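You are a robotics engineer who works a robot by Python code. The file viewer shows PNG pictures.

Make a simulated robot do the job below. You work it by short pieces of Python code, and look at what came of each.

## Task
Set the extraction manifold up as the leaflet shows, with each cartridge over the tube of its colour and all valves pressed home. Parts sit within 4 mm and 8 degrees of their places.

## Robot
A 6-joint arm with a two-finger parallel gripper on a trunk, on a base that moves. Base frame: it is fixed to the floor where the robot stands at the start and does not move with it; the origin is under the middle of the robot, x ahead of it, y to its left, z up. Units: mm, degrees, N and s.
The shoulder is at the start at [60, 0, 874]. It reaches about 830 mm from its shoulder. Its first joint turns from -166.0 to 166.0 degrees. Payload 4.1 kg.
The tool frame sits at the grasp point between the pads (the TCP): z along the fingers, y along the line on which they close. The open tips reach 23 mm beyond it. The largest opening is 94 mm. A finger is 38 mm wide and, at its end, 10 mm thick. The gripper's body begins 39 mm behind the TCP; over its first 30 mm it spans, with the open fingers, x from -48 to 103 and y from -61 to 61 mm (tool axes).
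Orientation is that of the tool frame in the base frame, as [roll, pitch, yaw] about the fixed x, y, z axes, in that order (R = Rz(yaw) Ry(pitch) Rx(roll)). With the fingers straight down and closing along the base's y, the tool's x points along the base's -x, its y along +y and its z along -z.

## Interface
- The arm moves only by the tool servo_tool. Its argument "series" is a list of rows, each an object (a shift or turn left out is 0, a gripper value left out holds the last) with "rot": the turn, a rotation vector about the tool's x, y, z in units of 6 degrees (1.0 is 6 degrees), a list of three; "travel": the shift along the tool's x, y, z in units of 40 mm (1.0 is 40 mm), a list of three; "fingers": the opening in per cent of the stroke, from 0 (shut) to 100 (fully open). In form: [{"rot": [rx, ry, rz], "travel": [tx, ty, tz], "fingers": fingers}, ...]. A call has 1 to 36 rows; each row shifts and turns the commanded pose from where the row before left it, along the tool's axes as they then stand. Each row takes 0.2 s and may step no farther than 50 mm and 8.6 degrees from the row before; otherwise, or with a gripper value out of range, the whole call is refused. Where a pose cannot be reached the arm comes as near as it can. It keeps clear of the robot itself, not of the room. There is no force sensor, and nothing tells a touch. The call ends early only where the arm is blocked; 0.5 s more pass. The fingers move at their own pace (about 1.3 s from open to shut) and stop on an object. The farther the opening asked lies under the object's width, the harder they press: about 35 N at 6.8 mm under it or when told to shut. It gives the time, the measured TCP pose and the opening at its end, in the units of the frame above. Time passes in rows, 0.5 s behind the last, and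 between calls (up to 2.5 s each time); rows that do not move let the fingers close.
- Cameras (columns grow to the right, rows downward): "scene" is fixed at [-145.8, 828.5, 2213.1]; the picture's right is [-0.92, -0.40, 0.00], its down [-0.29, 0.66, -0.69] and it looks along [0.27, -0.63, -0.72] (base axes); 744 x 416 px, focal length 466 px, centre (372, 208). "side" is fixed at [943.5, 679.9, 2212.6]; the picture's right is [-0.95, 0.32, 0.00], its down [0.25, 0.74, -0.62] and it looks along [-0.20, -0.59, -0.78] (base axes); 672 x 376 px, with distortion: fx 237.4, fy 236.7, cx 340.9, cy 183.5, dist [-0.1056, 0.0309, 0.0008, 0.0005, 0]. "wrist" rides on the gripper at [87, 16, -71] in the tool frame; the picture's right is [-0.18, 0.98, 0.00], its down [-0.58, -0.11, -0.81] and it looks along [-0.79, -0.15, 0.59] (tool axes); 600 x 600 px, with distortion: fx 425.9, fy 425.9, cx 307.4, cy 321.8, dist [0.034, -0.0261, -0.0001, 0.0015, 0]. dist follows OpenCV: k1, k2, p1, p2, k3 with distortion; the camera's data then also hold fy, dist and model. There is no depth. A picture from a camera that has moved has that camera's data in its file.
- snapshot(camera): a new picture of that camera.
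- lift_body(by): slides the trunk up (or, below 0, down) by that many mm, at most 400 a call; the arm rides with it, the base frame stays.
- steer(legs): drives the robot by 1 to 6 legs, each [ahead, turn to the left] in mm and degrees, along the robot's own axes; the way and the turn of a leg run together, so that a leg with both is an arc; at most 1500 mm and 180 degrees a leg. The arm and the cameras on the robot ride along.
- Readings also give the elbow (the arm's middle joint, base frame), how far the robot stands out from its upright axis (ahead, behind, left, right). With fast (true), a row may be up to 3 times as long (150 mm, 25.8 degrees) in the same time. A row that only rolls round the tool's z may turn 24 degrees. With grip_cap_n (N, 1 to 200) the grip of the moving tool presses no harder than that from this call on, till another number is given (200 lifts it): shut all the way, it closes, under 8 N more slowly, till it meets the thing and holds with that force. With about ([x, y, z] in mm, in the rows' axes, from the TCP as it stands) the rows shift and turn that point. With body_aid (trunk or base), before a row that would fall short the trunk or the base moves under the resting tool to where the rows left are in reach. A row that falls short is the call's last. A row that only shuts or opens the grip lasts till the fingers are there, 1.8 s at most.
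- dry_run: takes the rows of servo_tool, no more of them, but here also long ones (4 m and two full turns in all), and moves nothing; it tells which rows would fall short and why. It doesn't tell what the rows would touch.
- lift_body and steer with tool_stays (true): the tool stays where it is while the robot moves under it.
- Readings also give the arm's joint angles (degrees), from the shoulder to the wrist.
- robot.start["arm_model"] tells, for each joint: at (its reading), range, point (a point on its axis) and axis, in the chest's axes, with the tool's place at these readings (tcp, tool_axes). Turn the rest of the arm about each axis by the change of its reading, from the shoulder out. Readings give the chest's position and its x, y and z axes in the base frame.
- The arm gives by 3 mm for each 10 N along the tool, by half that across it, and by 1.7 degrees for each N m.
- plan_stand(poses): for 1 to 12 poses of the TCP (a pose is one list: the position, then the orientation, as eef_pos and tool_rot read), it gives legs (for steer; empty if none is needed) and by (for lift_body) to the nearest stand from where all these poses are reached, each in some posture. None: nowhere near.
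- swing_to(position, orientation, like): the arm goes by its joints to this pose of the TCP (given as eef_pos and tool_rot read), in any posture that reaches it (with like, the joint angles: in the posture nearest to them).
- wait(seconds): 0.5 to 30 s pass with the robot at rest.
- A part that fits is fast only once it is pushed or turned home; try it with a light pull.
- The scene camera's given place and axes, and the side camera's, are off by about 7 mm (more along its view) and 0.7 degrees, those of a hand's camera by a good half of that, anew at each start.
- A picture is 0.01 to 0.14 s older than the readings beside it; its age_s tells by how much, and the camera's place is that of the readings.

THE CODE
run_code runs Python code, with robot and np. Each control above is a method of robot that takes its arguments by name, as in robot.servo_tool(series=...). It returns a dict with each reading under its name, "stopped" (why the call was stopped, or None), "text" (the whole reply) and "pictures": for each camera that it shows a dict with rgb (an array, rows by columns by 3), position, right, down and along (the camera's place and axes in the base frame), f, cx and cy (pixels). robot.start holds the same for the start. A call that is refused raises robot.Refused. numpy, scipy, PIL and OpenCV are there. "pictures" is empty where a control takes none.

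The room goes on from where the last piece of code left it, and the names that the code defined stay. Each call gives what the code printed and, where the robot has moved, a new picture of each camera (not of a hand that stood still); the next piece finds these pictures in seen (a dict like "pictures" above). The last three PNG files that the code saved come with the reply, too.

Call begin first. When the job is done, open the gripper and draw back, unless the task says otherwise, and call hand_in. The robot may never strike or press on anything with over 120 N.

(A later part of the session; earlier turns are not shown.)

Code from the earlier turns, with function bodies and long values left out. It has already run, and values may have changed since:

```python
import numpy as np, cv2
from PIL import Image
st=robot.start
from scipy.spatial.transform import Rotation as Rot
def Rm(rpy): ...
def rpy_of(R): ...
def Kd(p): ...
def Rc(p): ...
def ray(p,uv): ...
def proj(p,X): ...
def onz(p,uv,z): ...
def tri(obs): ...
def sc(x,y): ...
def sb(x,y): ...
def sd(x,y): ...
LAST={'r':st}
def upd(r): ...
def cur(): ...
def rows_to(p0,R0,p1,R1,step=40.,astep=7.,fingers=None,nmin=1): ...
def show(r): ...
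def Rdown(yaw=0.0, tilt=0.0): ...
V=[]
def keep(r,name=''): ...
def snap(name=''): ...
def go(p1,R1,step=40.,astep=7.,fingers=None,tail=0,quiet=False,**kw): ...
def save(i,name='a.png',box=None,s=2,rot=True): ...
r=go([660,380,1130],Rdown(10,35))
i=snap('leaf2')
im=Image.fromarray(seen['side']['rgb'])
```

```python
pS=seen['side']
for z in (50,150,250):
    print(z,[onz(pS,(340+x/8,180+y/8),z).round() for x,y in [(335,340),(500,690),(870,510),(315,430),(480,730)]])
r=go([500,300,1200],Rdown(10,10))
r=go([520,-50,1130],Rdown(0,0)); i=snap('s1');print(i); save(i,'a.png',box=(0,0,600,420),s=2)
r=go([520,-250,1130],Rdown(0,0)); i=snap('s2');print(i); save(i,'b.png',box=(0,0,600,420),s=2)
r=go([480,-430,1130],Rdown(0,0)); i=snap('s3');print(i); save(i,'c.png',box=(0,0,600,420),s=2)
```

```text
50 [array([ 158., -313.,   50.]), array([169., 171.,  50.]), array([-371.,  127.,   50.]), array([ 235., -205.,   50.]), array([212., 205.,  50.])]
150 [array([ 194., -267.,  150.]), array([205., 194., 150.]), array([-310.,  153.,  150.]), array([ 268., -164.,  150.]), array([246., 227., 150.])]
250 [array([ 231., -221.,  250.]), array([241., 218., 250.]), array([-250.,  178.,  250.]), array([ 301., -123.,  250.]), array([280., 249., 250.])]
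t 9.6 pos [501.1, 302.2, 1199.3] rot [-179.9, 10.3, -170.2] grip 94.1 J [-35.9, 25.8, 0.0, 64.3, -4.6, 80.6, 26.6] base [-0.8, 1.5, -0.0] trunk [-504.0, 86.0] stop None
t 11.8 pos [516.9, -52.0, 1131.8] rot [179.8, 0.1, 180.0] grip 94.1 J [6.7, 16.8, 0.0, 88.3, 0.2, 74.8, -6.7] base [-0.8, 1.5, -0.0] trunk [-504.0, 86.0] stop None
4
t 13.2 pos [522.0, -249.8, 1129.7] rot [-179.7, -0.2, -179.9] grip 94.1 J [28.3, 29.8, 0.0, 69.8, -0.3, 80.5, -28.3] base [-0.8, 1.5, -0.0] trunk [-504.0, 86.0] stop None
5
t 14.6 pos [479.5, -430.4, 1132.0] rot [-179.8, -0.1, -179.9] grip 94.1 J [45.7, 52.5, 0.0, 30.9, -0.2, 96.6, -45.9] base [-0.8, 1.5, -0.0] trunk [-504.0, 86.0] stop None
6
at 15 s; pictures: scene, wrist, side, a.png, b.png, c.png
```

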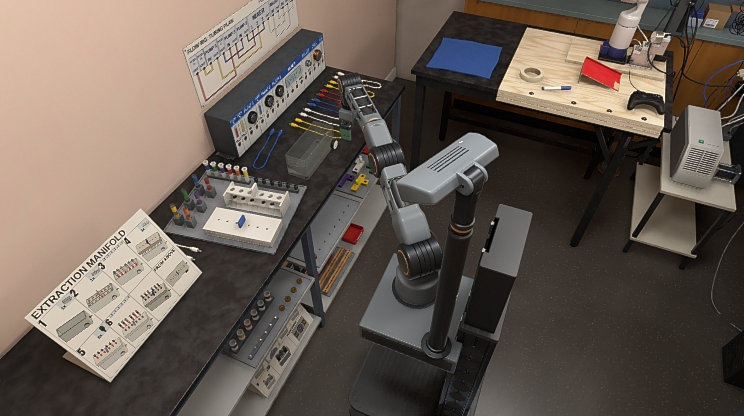

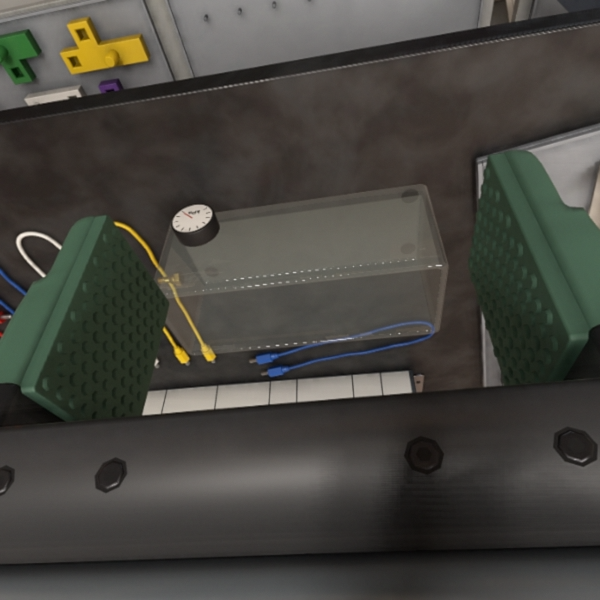

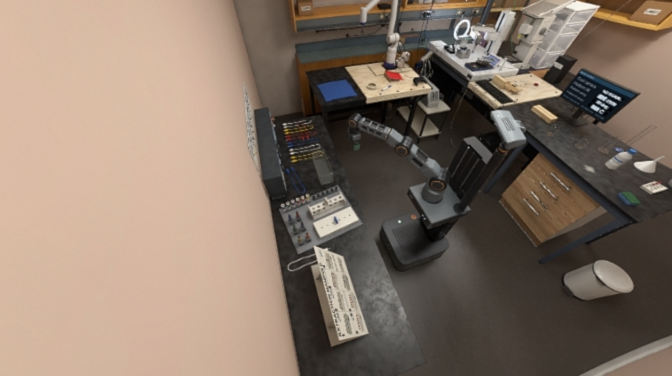

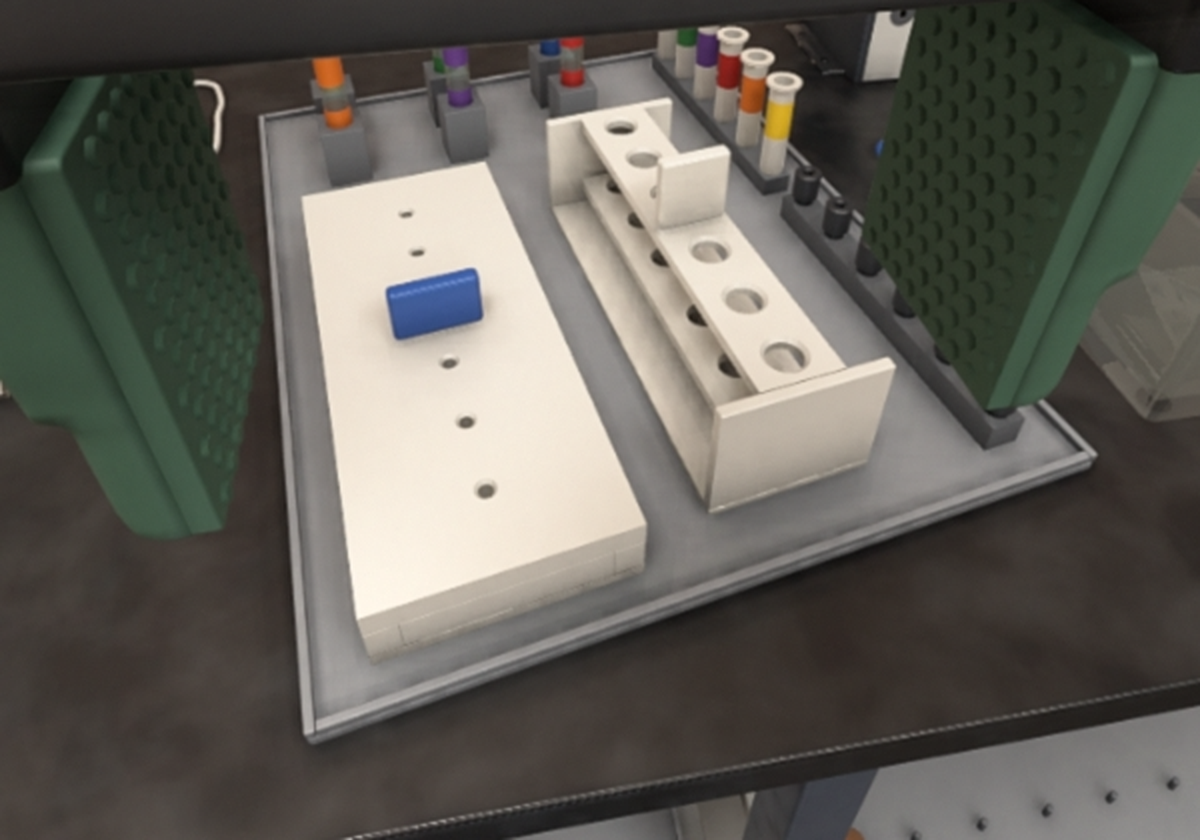

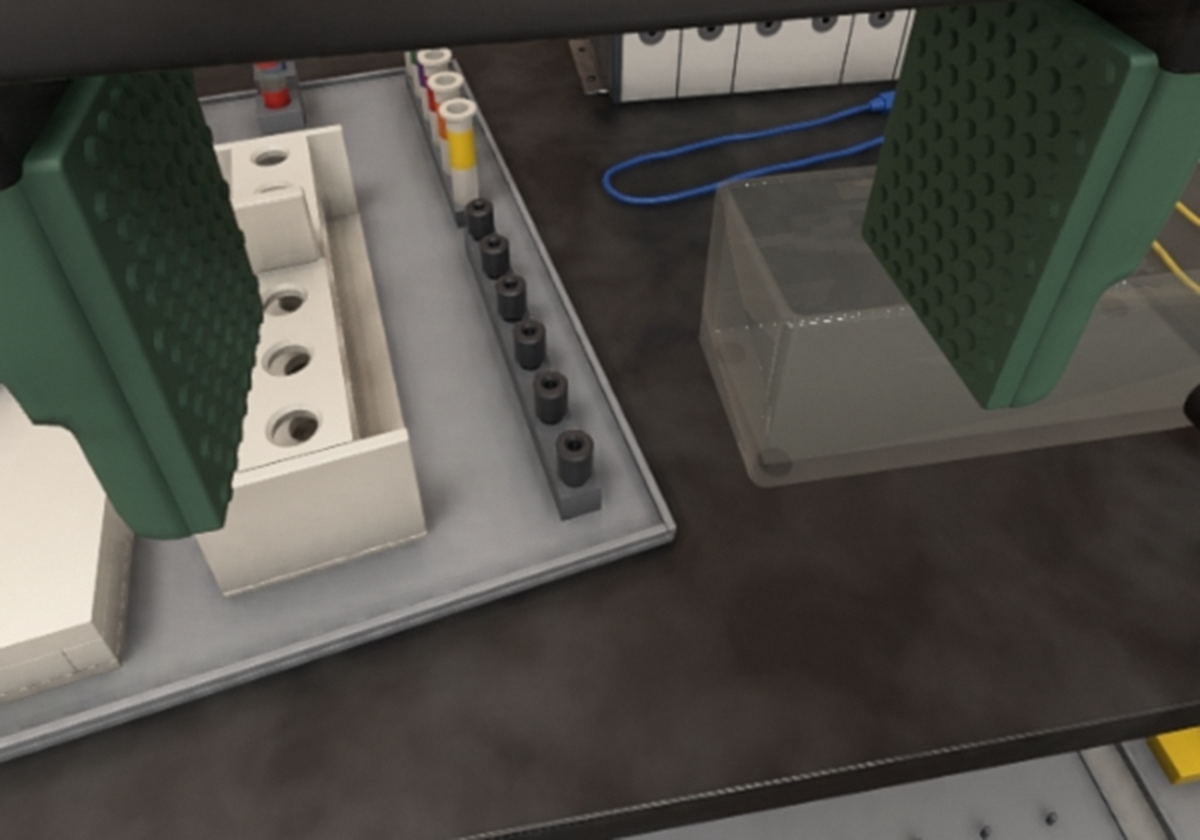

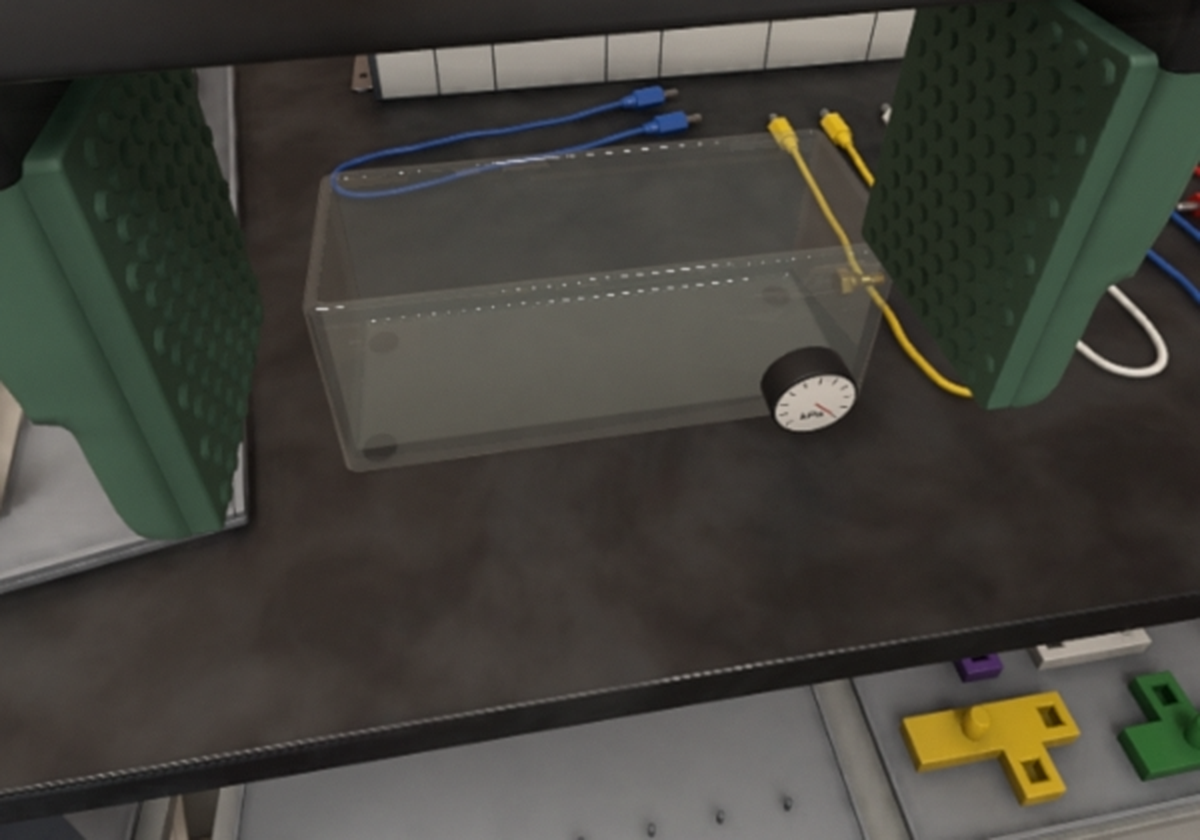

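```python
def u2(x,y,s=2,box=(0,0,600,420)):  # from a rotated, enlarged crop to pixel coords
    return (box[2]-x/s-0.5, box[3]-y/s-0.5)
print('tray corner',tri([(V[4],u2(1095,456)),(V[5],u2(674,528)),(V[6],u2(246,516)),(V[0],(200,246))]))
for i,pts in [(4,[(350,837),(1199,683)]),(5,[(470,837),(1199,703)]),(6,[(0,797),(1199,592)])]:
    print([onz(V[i],u2(*q),890).round() for q in pts])
g0=cv2.cvtColor(V[6]['rgb'],cv2.COLOR_RGB2GRAY).astype(np.float32)
def shift(a,b,box=(130,0,470,380)):
    x0,y0,x1,y1=box
    A=cv2.cvtColor(a,cv2.COLOR_RGB2GRAY).astype(np.float32)[y0:y1,x0:x1];B=cv2.cvtColor(b,cv2.COLOR_RGB2GRAY).astype(np.float32)[y0:y1,x0:x1]
    W=np.eye(2,3,dtype=np.float32)
    cv2.findTransformECC(A,B,W,cv2.MOTION_TRANSLATION,(3,100,1e-6),None,3)
    return W[:,2]
for k in range(8):
    rows=[{'travel':[0,0,0]}] if k<4 else [{'travel':[0,.5,0]},{'travel':[0,-.5,0]},{'travel':[0,0,0]}]
    r=upd(robot.servo_tool(series=rows)); show(r)
    s=robot.snapshot(camera='wrist')['pictures']['wrist']; print('   ',shift(V[6]['rgb'],s['rgb'],(170,150,460,380)),s['position'],r['chest position'])
```

```text
tray corner (array([ 629.9 , -310.48,  870.93]), [array([ 1.7, -0.2]), array([-0.9, -1.5]), array([ 0.3, -1.4]), array([-0.4,  2.1])])
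[array([537.,  18., 890.]), array([ 527., -270.,  890.])]
[array([ 532., -218.,  890.]), array([ 525., -464.,  890.])]
[array([ 528., -253.,  890.]), array([ 518., -676.,  890.])]
t 14.9 pos [479.6, -430.2, 1131.9] rot [-179.8, -0.2, -179.9] grip 94.1 J [45.7, 52.3, 0.0, 31.2, -0.2, 96.5, -45.8] base [-0.8, 1.5, -0.0] trunk [-504.0, 86.0] stop None
    [-0.33 -0.27] [ 390.6 -413.7 1204. ] [-0.1, -0.6, 1073.6]
t 15.2 pos [479.7, -430.2, 1131.8] rot [-179.7, -0.2, -179.9] grip 94.1 J [45.7, 52.3, 0.0, 31.3, -0.2, 96.4, -45.8] base [-0.8, 1.5, -0.0] trunk [-504.0, 86.0] stop None
    [-0.29 -0.3 ] [ 390.7 -413.7 1203.9] [-0.1, -0.7, 1073.6]
t 15.5 pos [479.7, -430.2, 1131.9] rot [-179.7, -0.2, -179.9] grip 94.1 J [45.7, 52.3, 0.0, 31.3, -0.2, 96.4, -45.8] base [-0.8, 1.5, -0.0] trunk [-504.0, 86.0] stop None
    [-0.24 -0.37] [ 390.7 -413.7 1203.9] [-0.1, -0.8, 1073.6]
t 15.8 pos [479.7, -430.2, 1131.9] rot [-179.7, -0.2, -179.9] grip 94.1 J [45.7, 52.3, 0.0, 31.3, -0.2, 96.4, -45.8] base [-0.8, 1.5, -0.0] trunk [-504.0, 86.0] stop None
    [-0.15 -0.38] [ 390.7 -413.7 1204. ] [-0.1, -0.8, 1073.6]
t 16.9 pos [479.7, -429.1, 1130.5] rot [-179.8, -0.2, -179.9] grip 94.1 J [45.7, 52.2, 0.0, 31.7, -0.2, 96.2, -45.8] base [-0.8, 1.5, -0.0] trunk [-504.0, 86.0] stop None
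    [0.08 0.91] [ 391.6 -413.6 1202.4] [0.0, -1.1, 1073.6]
t 17.7 pos [478.0, -428.4, 1130.6] rot [-179.8, -0.2, -179.9] grip 94.1 J [45.7, 52.0, 0.0, 32.0, -0.2, 96.0, -45.8] base [-0.8, 1.5, -0.0] trunk [-504.0, 86.0] stop None
    [-1.02  0.41] [ 391.  -411.8 1203. ] [-0.2, -0.3, 1073.6]
t 18.8 pos [481.3, -430.2, 1132.1] rot [-179.8, -0.2, -179.9] grip 94.1 J [45.6, 53.4, 0.0, 29.3, -0.2, 97.4, -45.7] base [-0.8, 1.5, -0.0] trunk [-504.0, 86.0] stop None
    [ 0.06 -1.5 ] [ 394.9 -413.6 1203.9] [0.0, -1.1, 1073.6]
t 19.8 pos [480.6, -432.1, 1130.5] rot [-179.8, -0.2, -179.9] grip 94.1 J [45.7, 53.5, 0.0, 29.3, -0.2, 97.2, -45.8] base [-0.8, 1.5, -0.0] trunk [-504.0, 86.0] stop None
    [ 1.1  -0.33] [ 394.  -415.4 1201.9] [0.0, -1.1, 1073.6]
at 20 s; pictures: scene, wrist, side
```

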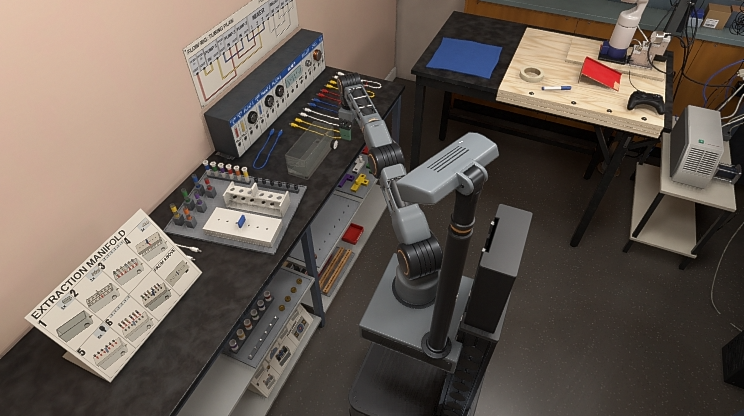

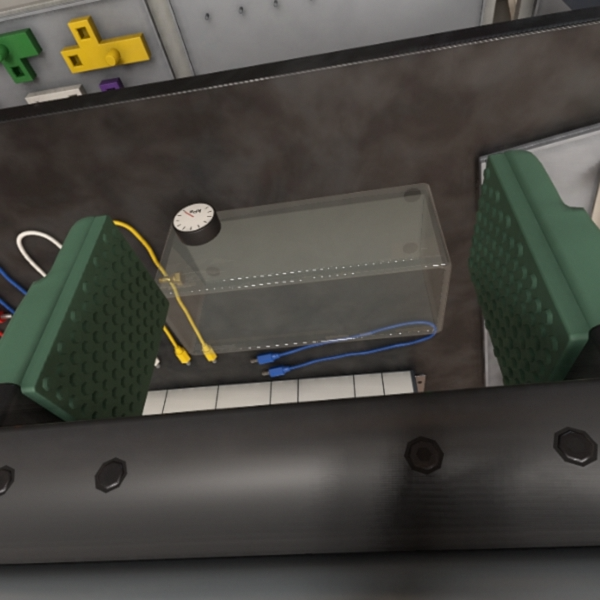

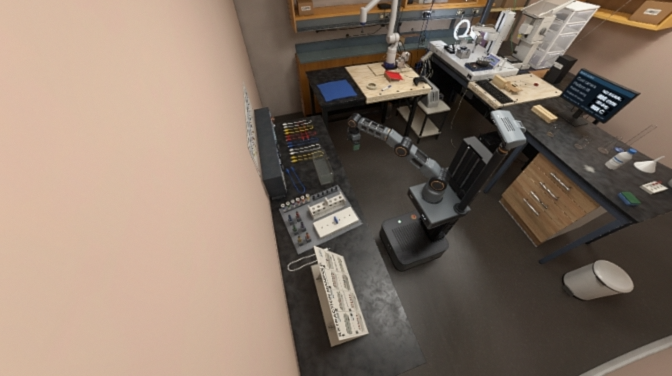

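```python
r=go([150,-450,1200],Rdown(45,0)); print(r['stands out']); i=snap('b1');print(i); save(i,'a.png',box=(0,0,600,420),s=2)
r=go([400,-420,1050],Rdown(80,-15)); i=snap('b2');print(i); save(i,'b.png',box=(0,0,600,420),s=2)
r=go([300,-320,1050],Rdown(60,-15)); i=snap('b3');print(i); save(i,'c.png',box=(0,0,600,420),s=2)
```

```text
t 22.0 pos [148.8, -444.2, 1196.6] rot [-179.9, 0.1, -134.9] grip 94.1 J [78.8, 15.0, 0.0, 79.5, 0.1, 85.5, -123.9] base [-0.8, 1.5, -0.0] trunk [-504.0, 86.0] stop None
[255.0, 255.0, 268.0, 520.0]
7
t 24.0 pos [399.3, -420.9, 1051.1] rot [179.8, -14.9, -100.3] grip 94.1 J [47.3, 30.7, 0.0, 82.8, -14.0, 58.3, -120.5] base [-0.8, 1.5, -0.0] trunk [-504.0, 86.0] stop None
8
t 25.3 pos [300.6, -322.8, 1050.0] rot [-179.3, -14.9, -120.0] grip 94.1 J [47.3, 8.6, 0.0, 114.7, -17.7, 52.8, -97.3] base [-0.8, 1.5, -0.0] trunk [-504.0, 86.0] stop None
9
at 25 s; pictures: scene, wrist, side, a.png, b.png, c.png
```

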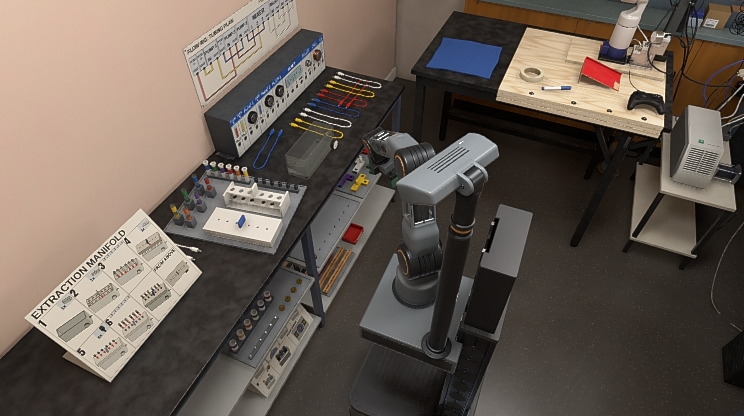

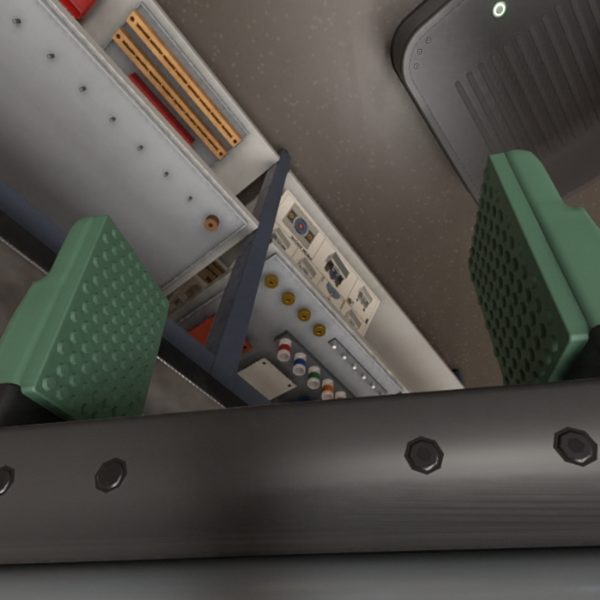

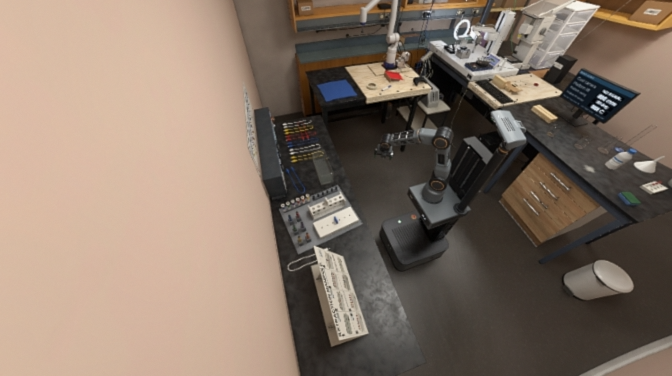

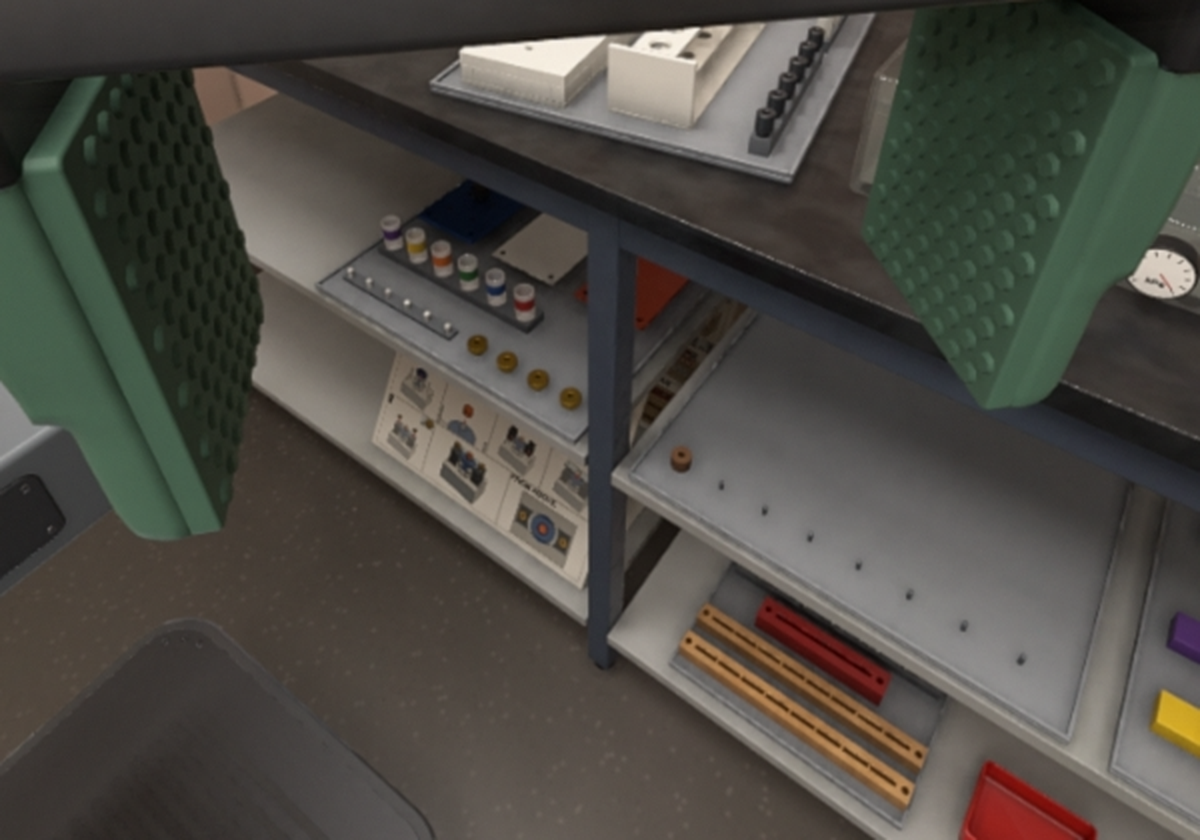

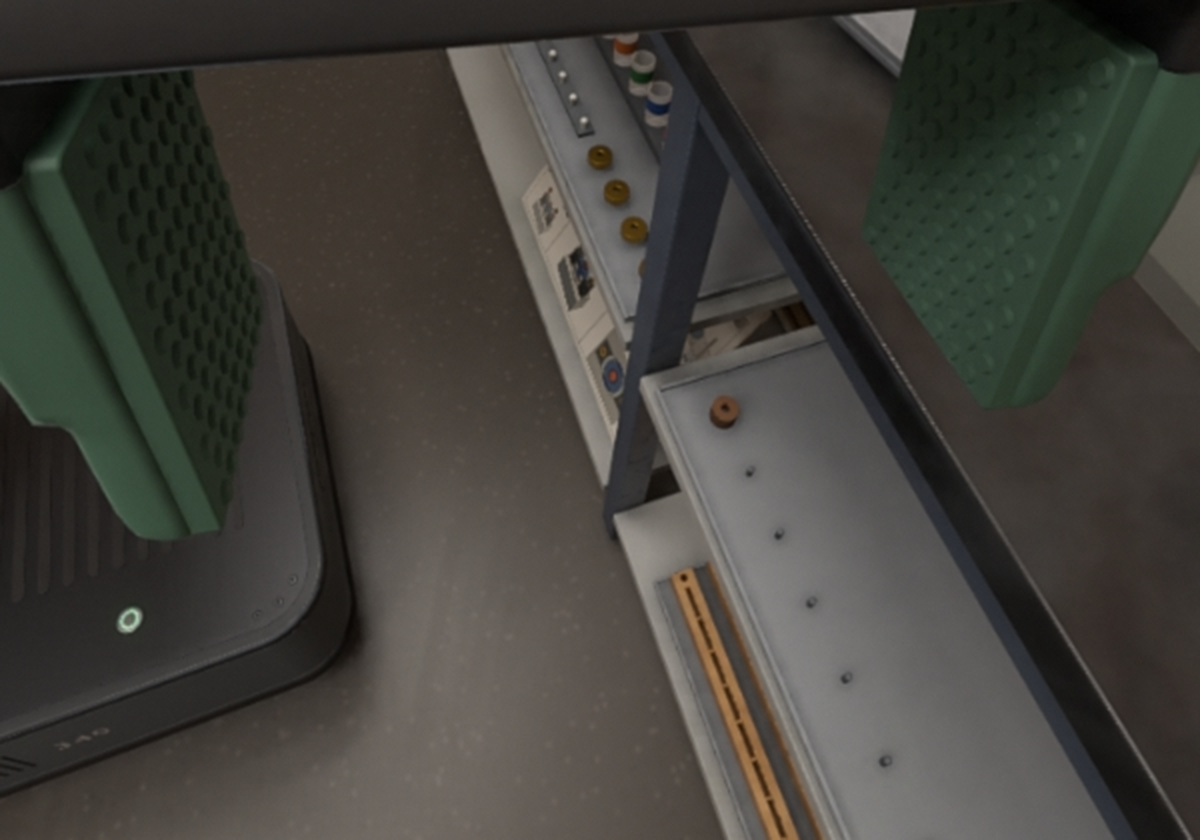

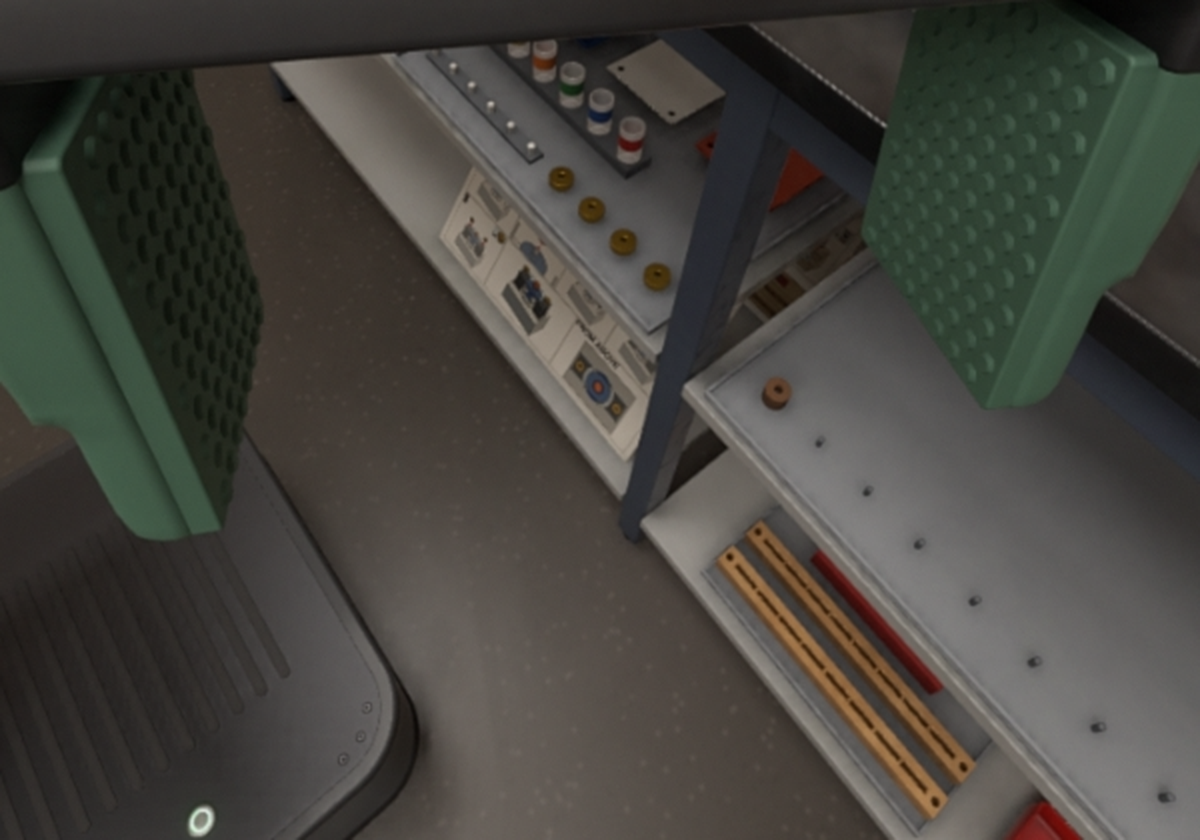

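```python
print('mid shelf corner',tri([(V[7],u2(614,472)),(V[8],u2(641,379)),(V[9],u2(685,386))]))
print('low shelf corner',tri([(V[7],u2(608,637)),(V[8],u2(615,515)),(V[9],u2(641,522))]))
print('foot',tri([(V[7],u2(592,660)),(V[8],u2(604,520)),(V[9],u2(620,528))]))
print('low shelf edge',onz(V[9],u2(272,64),150),onz(V[9],u2(895,838),150))
for i,pts in [(4,[(350,837),(1199,683)]),(5,[(470,837),(1199,703)]),(6,[(0,797),(1199,592)])]:
    print([onz(V[i],u2(*q),866).round() for q in pts])
print('wall',onz(V[1],(272,337),866),onz(V[1],(480,318),866))
print('box',onz(V[5],u2(618,100),866),onz(V[6],u2(905,58),866))
print('tubes',[onz(V[1],q,950).round() for q in [(366,318),(372,334),(407,310),(413,326),(452,300),(456,317)]])
print('cart',[onz(V[1],q,955).round() for q in [(297,290),(303,302),(309,312),(315,322),(320,332),(325,340)]])
```

```text
mid shelf corner (array([ 561.68, -198.21,  485.53]), [array([1.8, 0.7]), array([ 0. , -1.6]), array([-1.6,  0.1])])
low shelf corner (array([ 569.76, -192.42,  118.86]), [array([1.6, 1.1]), array([-0.1, -2.3]), array([-0.7,  0.5])])
foot (array([ 574.79, -163.41,   14.7 ]), [array([1.7, 1.2]), array([-0.2, -2. ]), array([-0.7,  0.1])])
low shelf edge [582.33 741.08 150.  ] [ 549.52 -564.05  150.  ]
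[array([545.,  22., 866.]), array([ 535., -288.,  866.])]
[array([ 540., -217.,  866.]), array([ 532., -482.,  866.])]
[array([ 539., -241.,  866.]), array([ 528., -696.,  866.])]
wall [1121.91 -358.04  866.  ] [1136.36  125.1   866.  ]
box [ 996.37 -365.5   866.  ] [ 987.37 -804.92  866.  ]
tubes [array([ 973., -127.,  950.]), array([1031., -119.,  950.]), array([963., -49., 950.]), array([1018.,  -37.,  950.]), array([948.,  32., 950.]), array([1003.,   44.,  950.])]
cart [array([ 860., -241.,  955.]), array([ 895., -237.,  955.]), array([ 927., -231.,  955.]), array([ 961., -226.,  955.]), array([ 997., -221.,  955.]), array([1027., -216.,  955.])]
at 25 s; pictures: none, as the robot has not moved
```

```python
r=go([330,-150,1220],Rdown(0,0))
ang=-60; d=151.5/np.sin(np.radians(60))
r=upd(robot.steer(legs=[[0,ang],[d,0],[0,58.5]])); show(r); print(r['text'])
```

```text
t 27.5 pos [331.9, -151.3, 1218.8] rot [179.7, -0.7, 179.8] grip 94.1 J [29.1, -11.3, 0.0, 105.7, 0.0, 86.3, -28.8] base [-0.8, 1.5, -0.0] trunk [-504.0, 86.0] stop None
t 34.1 pos [417.8, -307.4, 1219.0] rot [179.6, -0.4, 179.1] grip 94.1 J [29.3, -11.3, 0.0, 105.7, 0.1, 86.1, -29.3] base [86.1, -146.4, -1.0] trunk [-503.0, 87.0] stop None
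t: 34.1
eef_pos: [417.8, -307.4, 1219.0]
tool_rot: [179.6, -0.4, 179.1]
grip_width: 94.1
joint angles: [29.3, -11.3, 0.0, 105.7, 0.1, 86.1, -29.3]
elbow: [126.2, -136.8, 1384.9]
trunk travel left (down, up): [-503.0, 87.0]
robot x, y, heading: [86.1, -146.4, -1.0]
stands out: [384.0, 255.0, 268.0, 268.0]
chest position: [88.7, -150.1, 1073.5]
chest axes: [[0.9999, -0.0154, 0.0], [0.0154, 0.9999, 0.0001], [0.0, -0.0001, 1.0]]
at 34 s; pictures: scene, wrist, side
```

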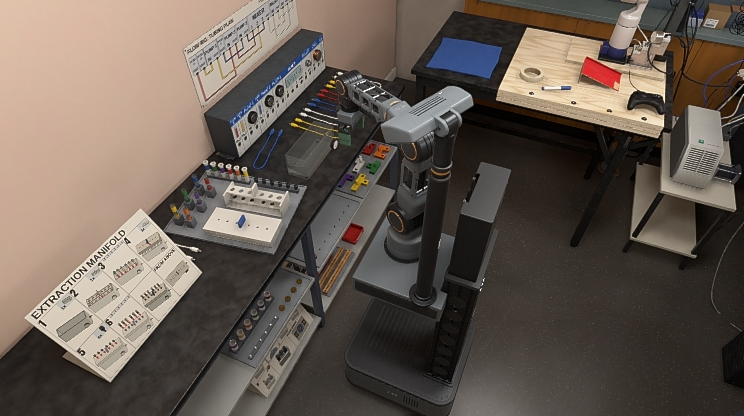

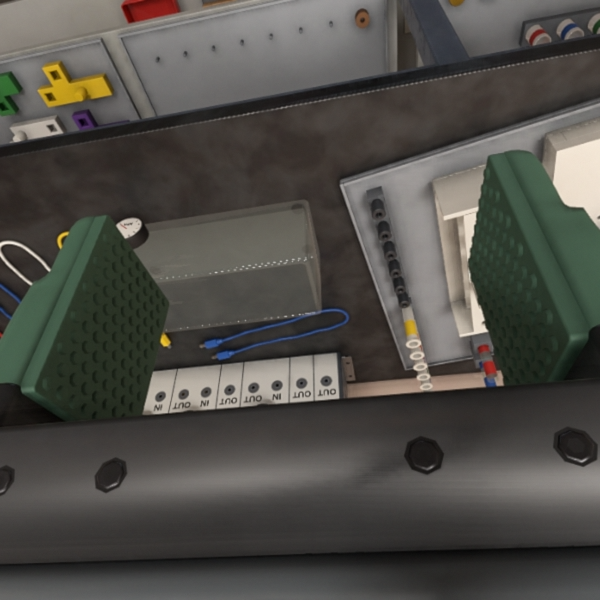

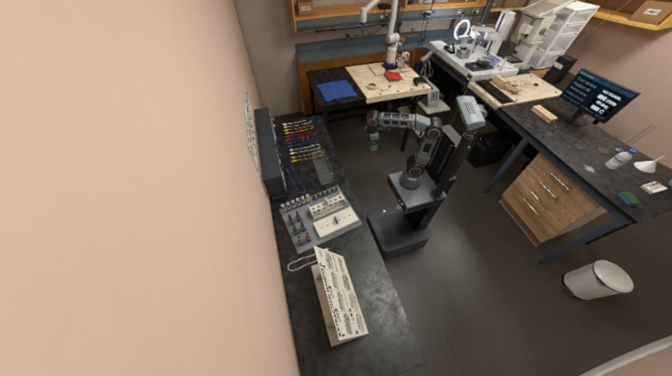

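```python
r=upd(robot.steer(legs=[[190,0]])); show(r); print(r['text'])
r=upd(robot.lift_body(by=40)); show(r)
```

```text
t 35.8 pos [608.3, -311.8, 1219.6] rot [179.6, -0.4, 178.9] grip 94.1 J [29.3, -11.3, 0.0, 105.7, 0.1, 86.2, -29.3] base [282.2, -152.3, -1.0] trunk [-503.0, 87.0] stop None
t: 35.8
eef_pos: [608.3, -311.8, 1219.6]
tool_rot: [179.6, -0.4, 178.9]
grip_width: 94.1
joint angles: [29.3, -11.3, 0.0, 105.7, 0.1, 86.2, -29.3]
elbow: [315.3, -144.4, 1384.8]
trunk travel left (down, up): [-503.0, 87.0]
robot x, y, heading: [282.2, -152.3, -1.0]
stands out: [383.0, 255.0, 268.0, 268.0]
chest position: [279.5, -154.4, 1074.1]
chest axes: [[0.9998, -0.02, 0.0006], [0.02, 0.9998, 0.0], [-0.0006, 0.0, 1.0]]
t 36.8 pos [608.7, -312.1, 1259.1] rot [179.6, -0.4, 178.9] grip 94.1 J [29.3, -11.4, 0.0, 105.7, 0.2, 86.2, -29.3] base [281.9, -152.3, -1.0] trunk [-543.0, 47.0] stop None
at 37 s; pictures: scene, wrist, side
```

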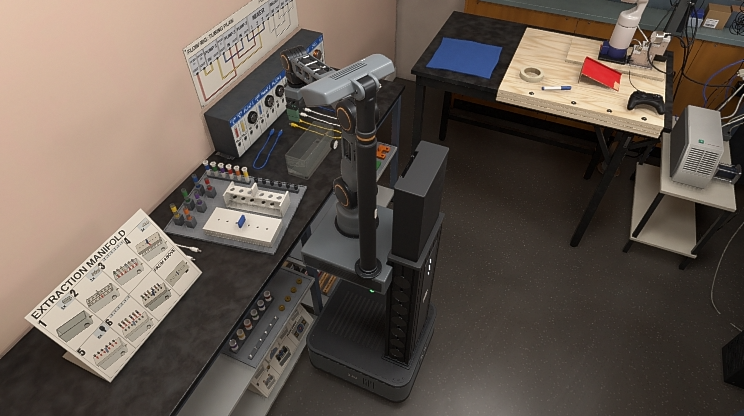

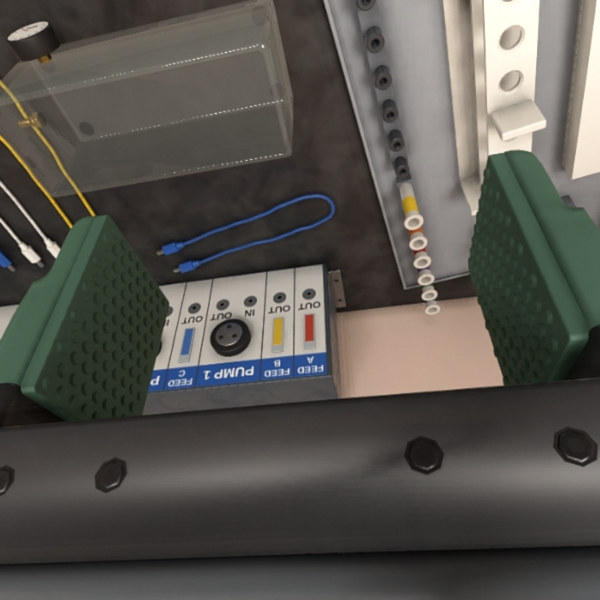

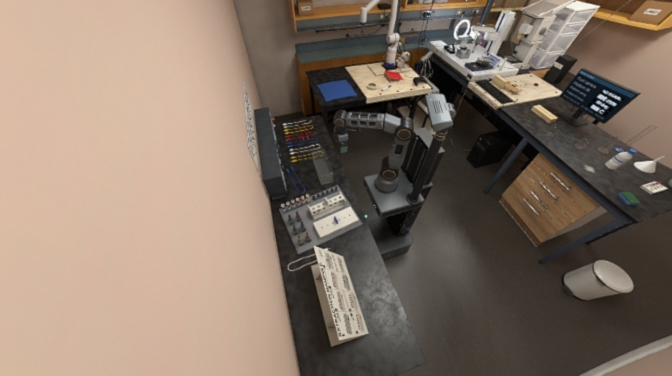

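```python
AM=st['arm_model']
def fk(J):
    T=np.eye(4)
    for k in range(7):
        ax=np.array(AM['axis'][k],float)
        if np.linalg.norm(ax)<.5: continue
        Rk=Rot.from_rotvec(ax/np.linalg.norm(ax)*np.radians(J[k]-AM['at'][k])).as_matrix(); pt=np.array(AM['point'][k])
        Tk=np.eye(4);Tk[:3,:3]=Rk;Tk[:3,3]=pt-Rk@pt; T=T@Tk
    return T[:3,:3]@np.array(AM['tcp'])+T[:3,3], T[:3,:3]@np.array(AM['tool_axes']).T
from scipy.optimize import least_squares
CH=[np.array([279.5,-154.4,1113.8]),Rot.from_euler('z',-1.1,degrees=True).as_matrix()]
IDX=[0,1,3,4,5,6]
def ik(p,R,J0=None):
    J0=np.array(J0 if J0 is not None else LAST['r']['joint angles'],float)
    def f(x):
        J=J0.copy();J[IDX]=x; q,Q=fk(J)
        return np.r_[CH[1]@q+CH[0]-p, 200*Rot.from_matrix((CH[1]@Q).T@R).as_rotvec()]
    s=least_squares(f,J0[IDX]); J=J0.copy();J[IDX]=s.x
    return J.round(1),round(float(np.linalg.norm(s.fun)),1)
# nominal hand-eye from the readings
cs=[];Rs=[]
for v in V:
    cs.append(v['tR'].T@(v['position']-v['tp'])); Rs.append(v['tR'].T@Rc(v))
print(np.array(cs)); HEp=np.mean(cs,0); HER=Rot.from_matrix(np.array(Rs)).mean().as_matrix(); print(HEp,HER.round(4).tolist())
print(np.degrees([Rot.from_matrix(HER.T@x).as_rotvec() for x in Rs]))
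def lookpose(T,yaw,tilt,dist,uv=(310,170)):
    R=Rdown(yaw,tilt); d=np.array([(uv[0]-307.4)/425.9,(uv[1]-321.8)/425.9,1]); d/=np.linalg.norm(d)
    c=np.array(T,float)-dist*(R@HER@d)
    return c-R@HEp,R
plan=[([740,-90,900],0,-10,300),([740,-90,900],50,-10,280),([740,-90,900],100,-10,300),([740,-90,900],-45,-10,280),([740,-90,900],-85,-10,300),([760,-160,910],-85,5,260),
      ([900,-120,910],-40,0,270),([960,-40,920],10,0,250),([940,-140,920],50,0,250),([940,-230,920],95,0,230),([740,-260,890],95,0,260),([740,-260,890],10,-10,260)]
for a in plan:
    p,R=lookpose(*a); print(a,p.round(),ik(p,R))
```

```text
[[ 86.52  18.68 -69.68]
 [ 87.93  15.77 -73.37]
 [ 87.81  15.07 -71.48]
 [ 87.26  17.23 -70.88]
 [ 87.98  16.75 -71.5 ]
 [ 88.32  16.38 -70.68]
 [ 89.1   16.3  -71.9 ]
 [ 88.16  14.95 -72.88]
 [ 87.62  16.23 -70.9 ]
 [ 87.71  17.05 -70.94]]
[ 87.84  16.44 -71.42] [[-0.1837, -0.5812, -0.7928], [0.983, -0.1091, -0.1478], [-0.0005, -0.8064, 0.5913]]
[[-0.02  0.07  0.11]
 [-0.09  0.1   0.24]
 [ 0.02  0.13 -0.16]
 [ 0.02 -0.27 -0.03]
 [ 0.05 -0.07  0.01]
 [ 0.11  0.03  0.04]
 [ 0.03 -0.01  0.09]
 [ 0.02 -0.08  0.08]
 [-0.13 -0.02 -0.21]
 [ 0.    0.11 -0.15]]
([740, -90, 900], 0, -10, 300) [ 694.  -77. 1088.] (array([-12.6,  10.1,   0. , 112.8,   2.1,  66.9,  10.5]), 0.0)
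([740, -90, 900], 50, -10, 280) [ 707. -112. 1070.] (array([-10.9,  11.8,   0. , 114.1,  -7.3,  61.9, -36.3]), 0.0)
([740, -90, 900], 100, -10, 300) [ 736. -138. 1088.] (array([ -8.1,  10.3,   0. , 112.7, -11.9,  57.1, -86.5]), 0.0)
([740, -90, 900], -45, -10, 280) [ 721.  -56. 1070.] (array([-12.1,  14.6,   0. , 110.4,   9.5,  61. ,  51. ]), 0.0)
([740, -90, 900], -85, -10, 300) [ 749.  -43. 1088.] (array([-12.4,  14.6,   0. , 106.9,  11.7,  58. ,  90.1]), 0.0)
([760, -160, 910], -85, 5, 260) [ 763.  -91. 1048.] (array([-11.8,  19.3,   0. , 107.3,  -6.2,  54. ,  99.3]), 0.0)
([900, -120, 910], -40, 0, 270) [ 859.  -73. 1062.] (array([-10.1,  34.5,   0. ,  80.9,  -0. ,  64.6,  49. ]), 0.0)
([960, -40, 920], 10, 0, 250) [ 909.  -41. 1056.] (array([-12.5,  46.1,   0. ,  62.3,  -0. ,  71.6,   1.4]), 0.0)
([940, -140, 920], 50, 0, 250) [ 902. -174. 1056.] (array([  0.7,  42. ,   0. ,  69.4,  -0. ,  68.6, -51.8]), 0.0)
([940, -230, 920], 95, 0, 230) [ 938. -270. 1039.] (array([   9.7,   54.1,    0. ,   50.8,   -0. ,   75.1, -105.8]), 0.0)
([740, -260, 890], 95, 0, 260) [ 736. -316. 1034.] (array([  21. ,   20.4,    0. ,  108.4,   -0. ,   51.2, -117.1]), 0.0)
([740, -260, 890], 10, -10, 260) [ 709. -257. 1041.] (array([ 12.4,  17.3,   0. , 112. ,  -4.6,  59.9, -20.8]), 0.0)
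at 37 s; pictures: none, as the robot has not moved
```

```python
ids=[]
for a in plan:
    p,R=lookpose(*a); r=go(p,R,tail=2); ids.append(snap(str(a)))
    if r['stopped']: break
print(ids)
def mont(ids,name,box=(0,0,600,420),s=1.25,nc=2):
    w=int((box[2]-box[0])*s);h=int((box[3]-box[1])*s);nr=-(-len(ids)//nc)
    M=Image.new('RGB',(w*nc,h*nr))
    for k,i in enumerate(ids): M.paste(Image.fromarray(V[i]['rgb']).crop(box).resize((w,h),Image.LANCZOS).rotate(180),((k%nc)*w,(k//nc)*h))
    M.save(name)
mont(ids[:4],'a.png');mont(ids[4:8],'b.png');mont(ids[8:],'c.png')
```

```text
t 39.0 pos [692.7, -76.9, 1086.8] rot [-179.8, -10.1, 179.9] grip 94.1 J [-12.6, 9.8, 0.0, 113.1, 2.1, 67.0, 10.7] base [281.9, -152.3, -1.0] trunk [-543.0, 47.0] stop None
t 41.0 pos [709.6, -112.4, 1070.5] rot [179.8, -9.6, -129.7] grip 94.1 J [-10.6, 11.6, 0.0, 113.7, -6.9, 62.4, -37.2] base [281.9, -152.3, -1.0] trunk [-543.0, 47.0] stop None
t 43.1 pos [735.3, -137.7, 1090.4] rot [179.9, -10.1, -80.1] grip 94.1 J [-8.2, 9.7, 0.0, 112.7, -12.0, 57.7, -86.4] base [281.9, -152.3, -1.0] trunk [-543.0, 47.0] stop None
t 47.8 pos [722.0, -56.0, 1068.1] rot [-179.9, -10.0, 134.7] grip 94.1 J [-12.1, 14.6, 0.0, 110.5, 9.4, 60.9, 51.3] base [281.9, -152.3, -1.0] trunk [-543.0, 47.0] stop None
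t 49.5 pos [746.8, -42.7, 1086.3] rot [-179.8, -9.9, 95.3] grip 94.1 J [-12.4, 14.4, 0.0, 106.9, 11.6, 58.2, 89.9] base [281.9, -152.3, -1.0] trunk [-543.0, 47.0] stop None
t 50.6 pos [763.3, -89.9, 1049.4] rot [179.4, 5.0, 95.0] grip 94.1 J [-11.9, 18.8, 0.0, 107.5, -6.2, 53.8, 99.5] base [281.9, -152.3, -1.0] trunk [-543.0, 47.0] stop None
t 52.6 pos [861.0, -75.6, 1061.5] rot [-179.8, 0.0, 140.0] grip 94.1 J [-9.8, 34.4, 0.0, 80.9, -0.1, 65.0, 48.7] base [281.9, -152.3, -1.0] trunk [-543.0, 47.0] stop None
t 54.7 pos [906.7, -39.7, 1056.0] rot [179.8, -0.3, -170.0] grip 94.1 J [-12.6, 45.5, 0.0, 63.0, 0.2, 71.7, 1.4] base [281.9, -152.3, -1.0] trunk [-543.0, 47.0] stop None
t 56.4 pos [902.5, -174.4, 1054.7] rot [-180.0, 0.3, -129.9] grip 94.1 J [0.9, 42.0, 0.0, 69.3, 0.2, 68.7, -52.2] base [281.9, -152.3, -1.0] trunk [-543.0, 47.0] stop None
t 58.4 pos [936.3, -269.9, 1039.9] rot [-180.0, -0.2, -85.2] grip 94.1 J [9.7, 53.5, 0.0, 51.4, -0.2, 75.0, -105.6] base [281.9, -152.3, -1.0] trunk [-543.0, 47.0] stop None
t 60.2 pos [736.3, -315.1, 1034.6] rot [-179.9, -0.2, -85.3] grip 94.1 J [20.8, 20.0, 0.0, 108.5, -0.1, 51.4, -116.5] base [281.9, -152.3, -1.0] trunk [-543.0, 47.0] stop None
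t 63.2 pos [708.2, -256.9, 1041.4] rot [-179.8, -10.4, -169.8] grip 94.1 J [12.4, 17.1, 0.0, 111.9, -4.9, 60.5, -20.9] base [281.9, -152.3, -1.0] trunk [-543.0, 47.0] stop None
[10, 11, 12, 13, 14, 15, 16, 17, 18, 19, 20, 21]
at 63 s; pictures: scene, wrist, side, a.png, b.png, c.png
```

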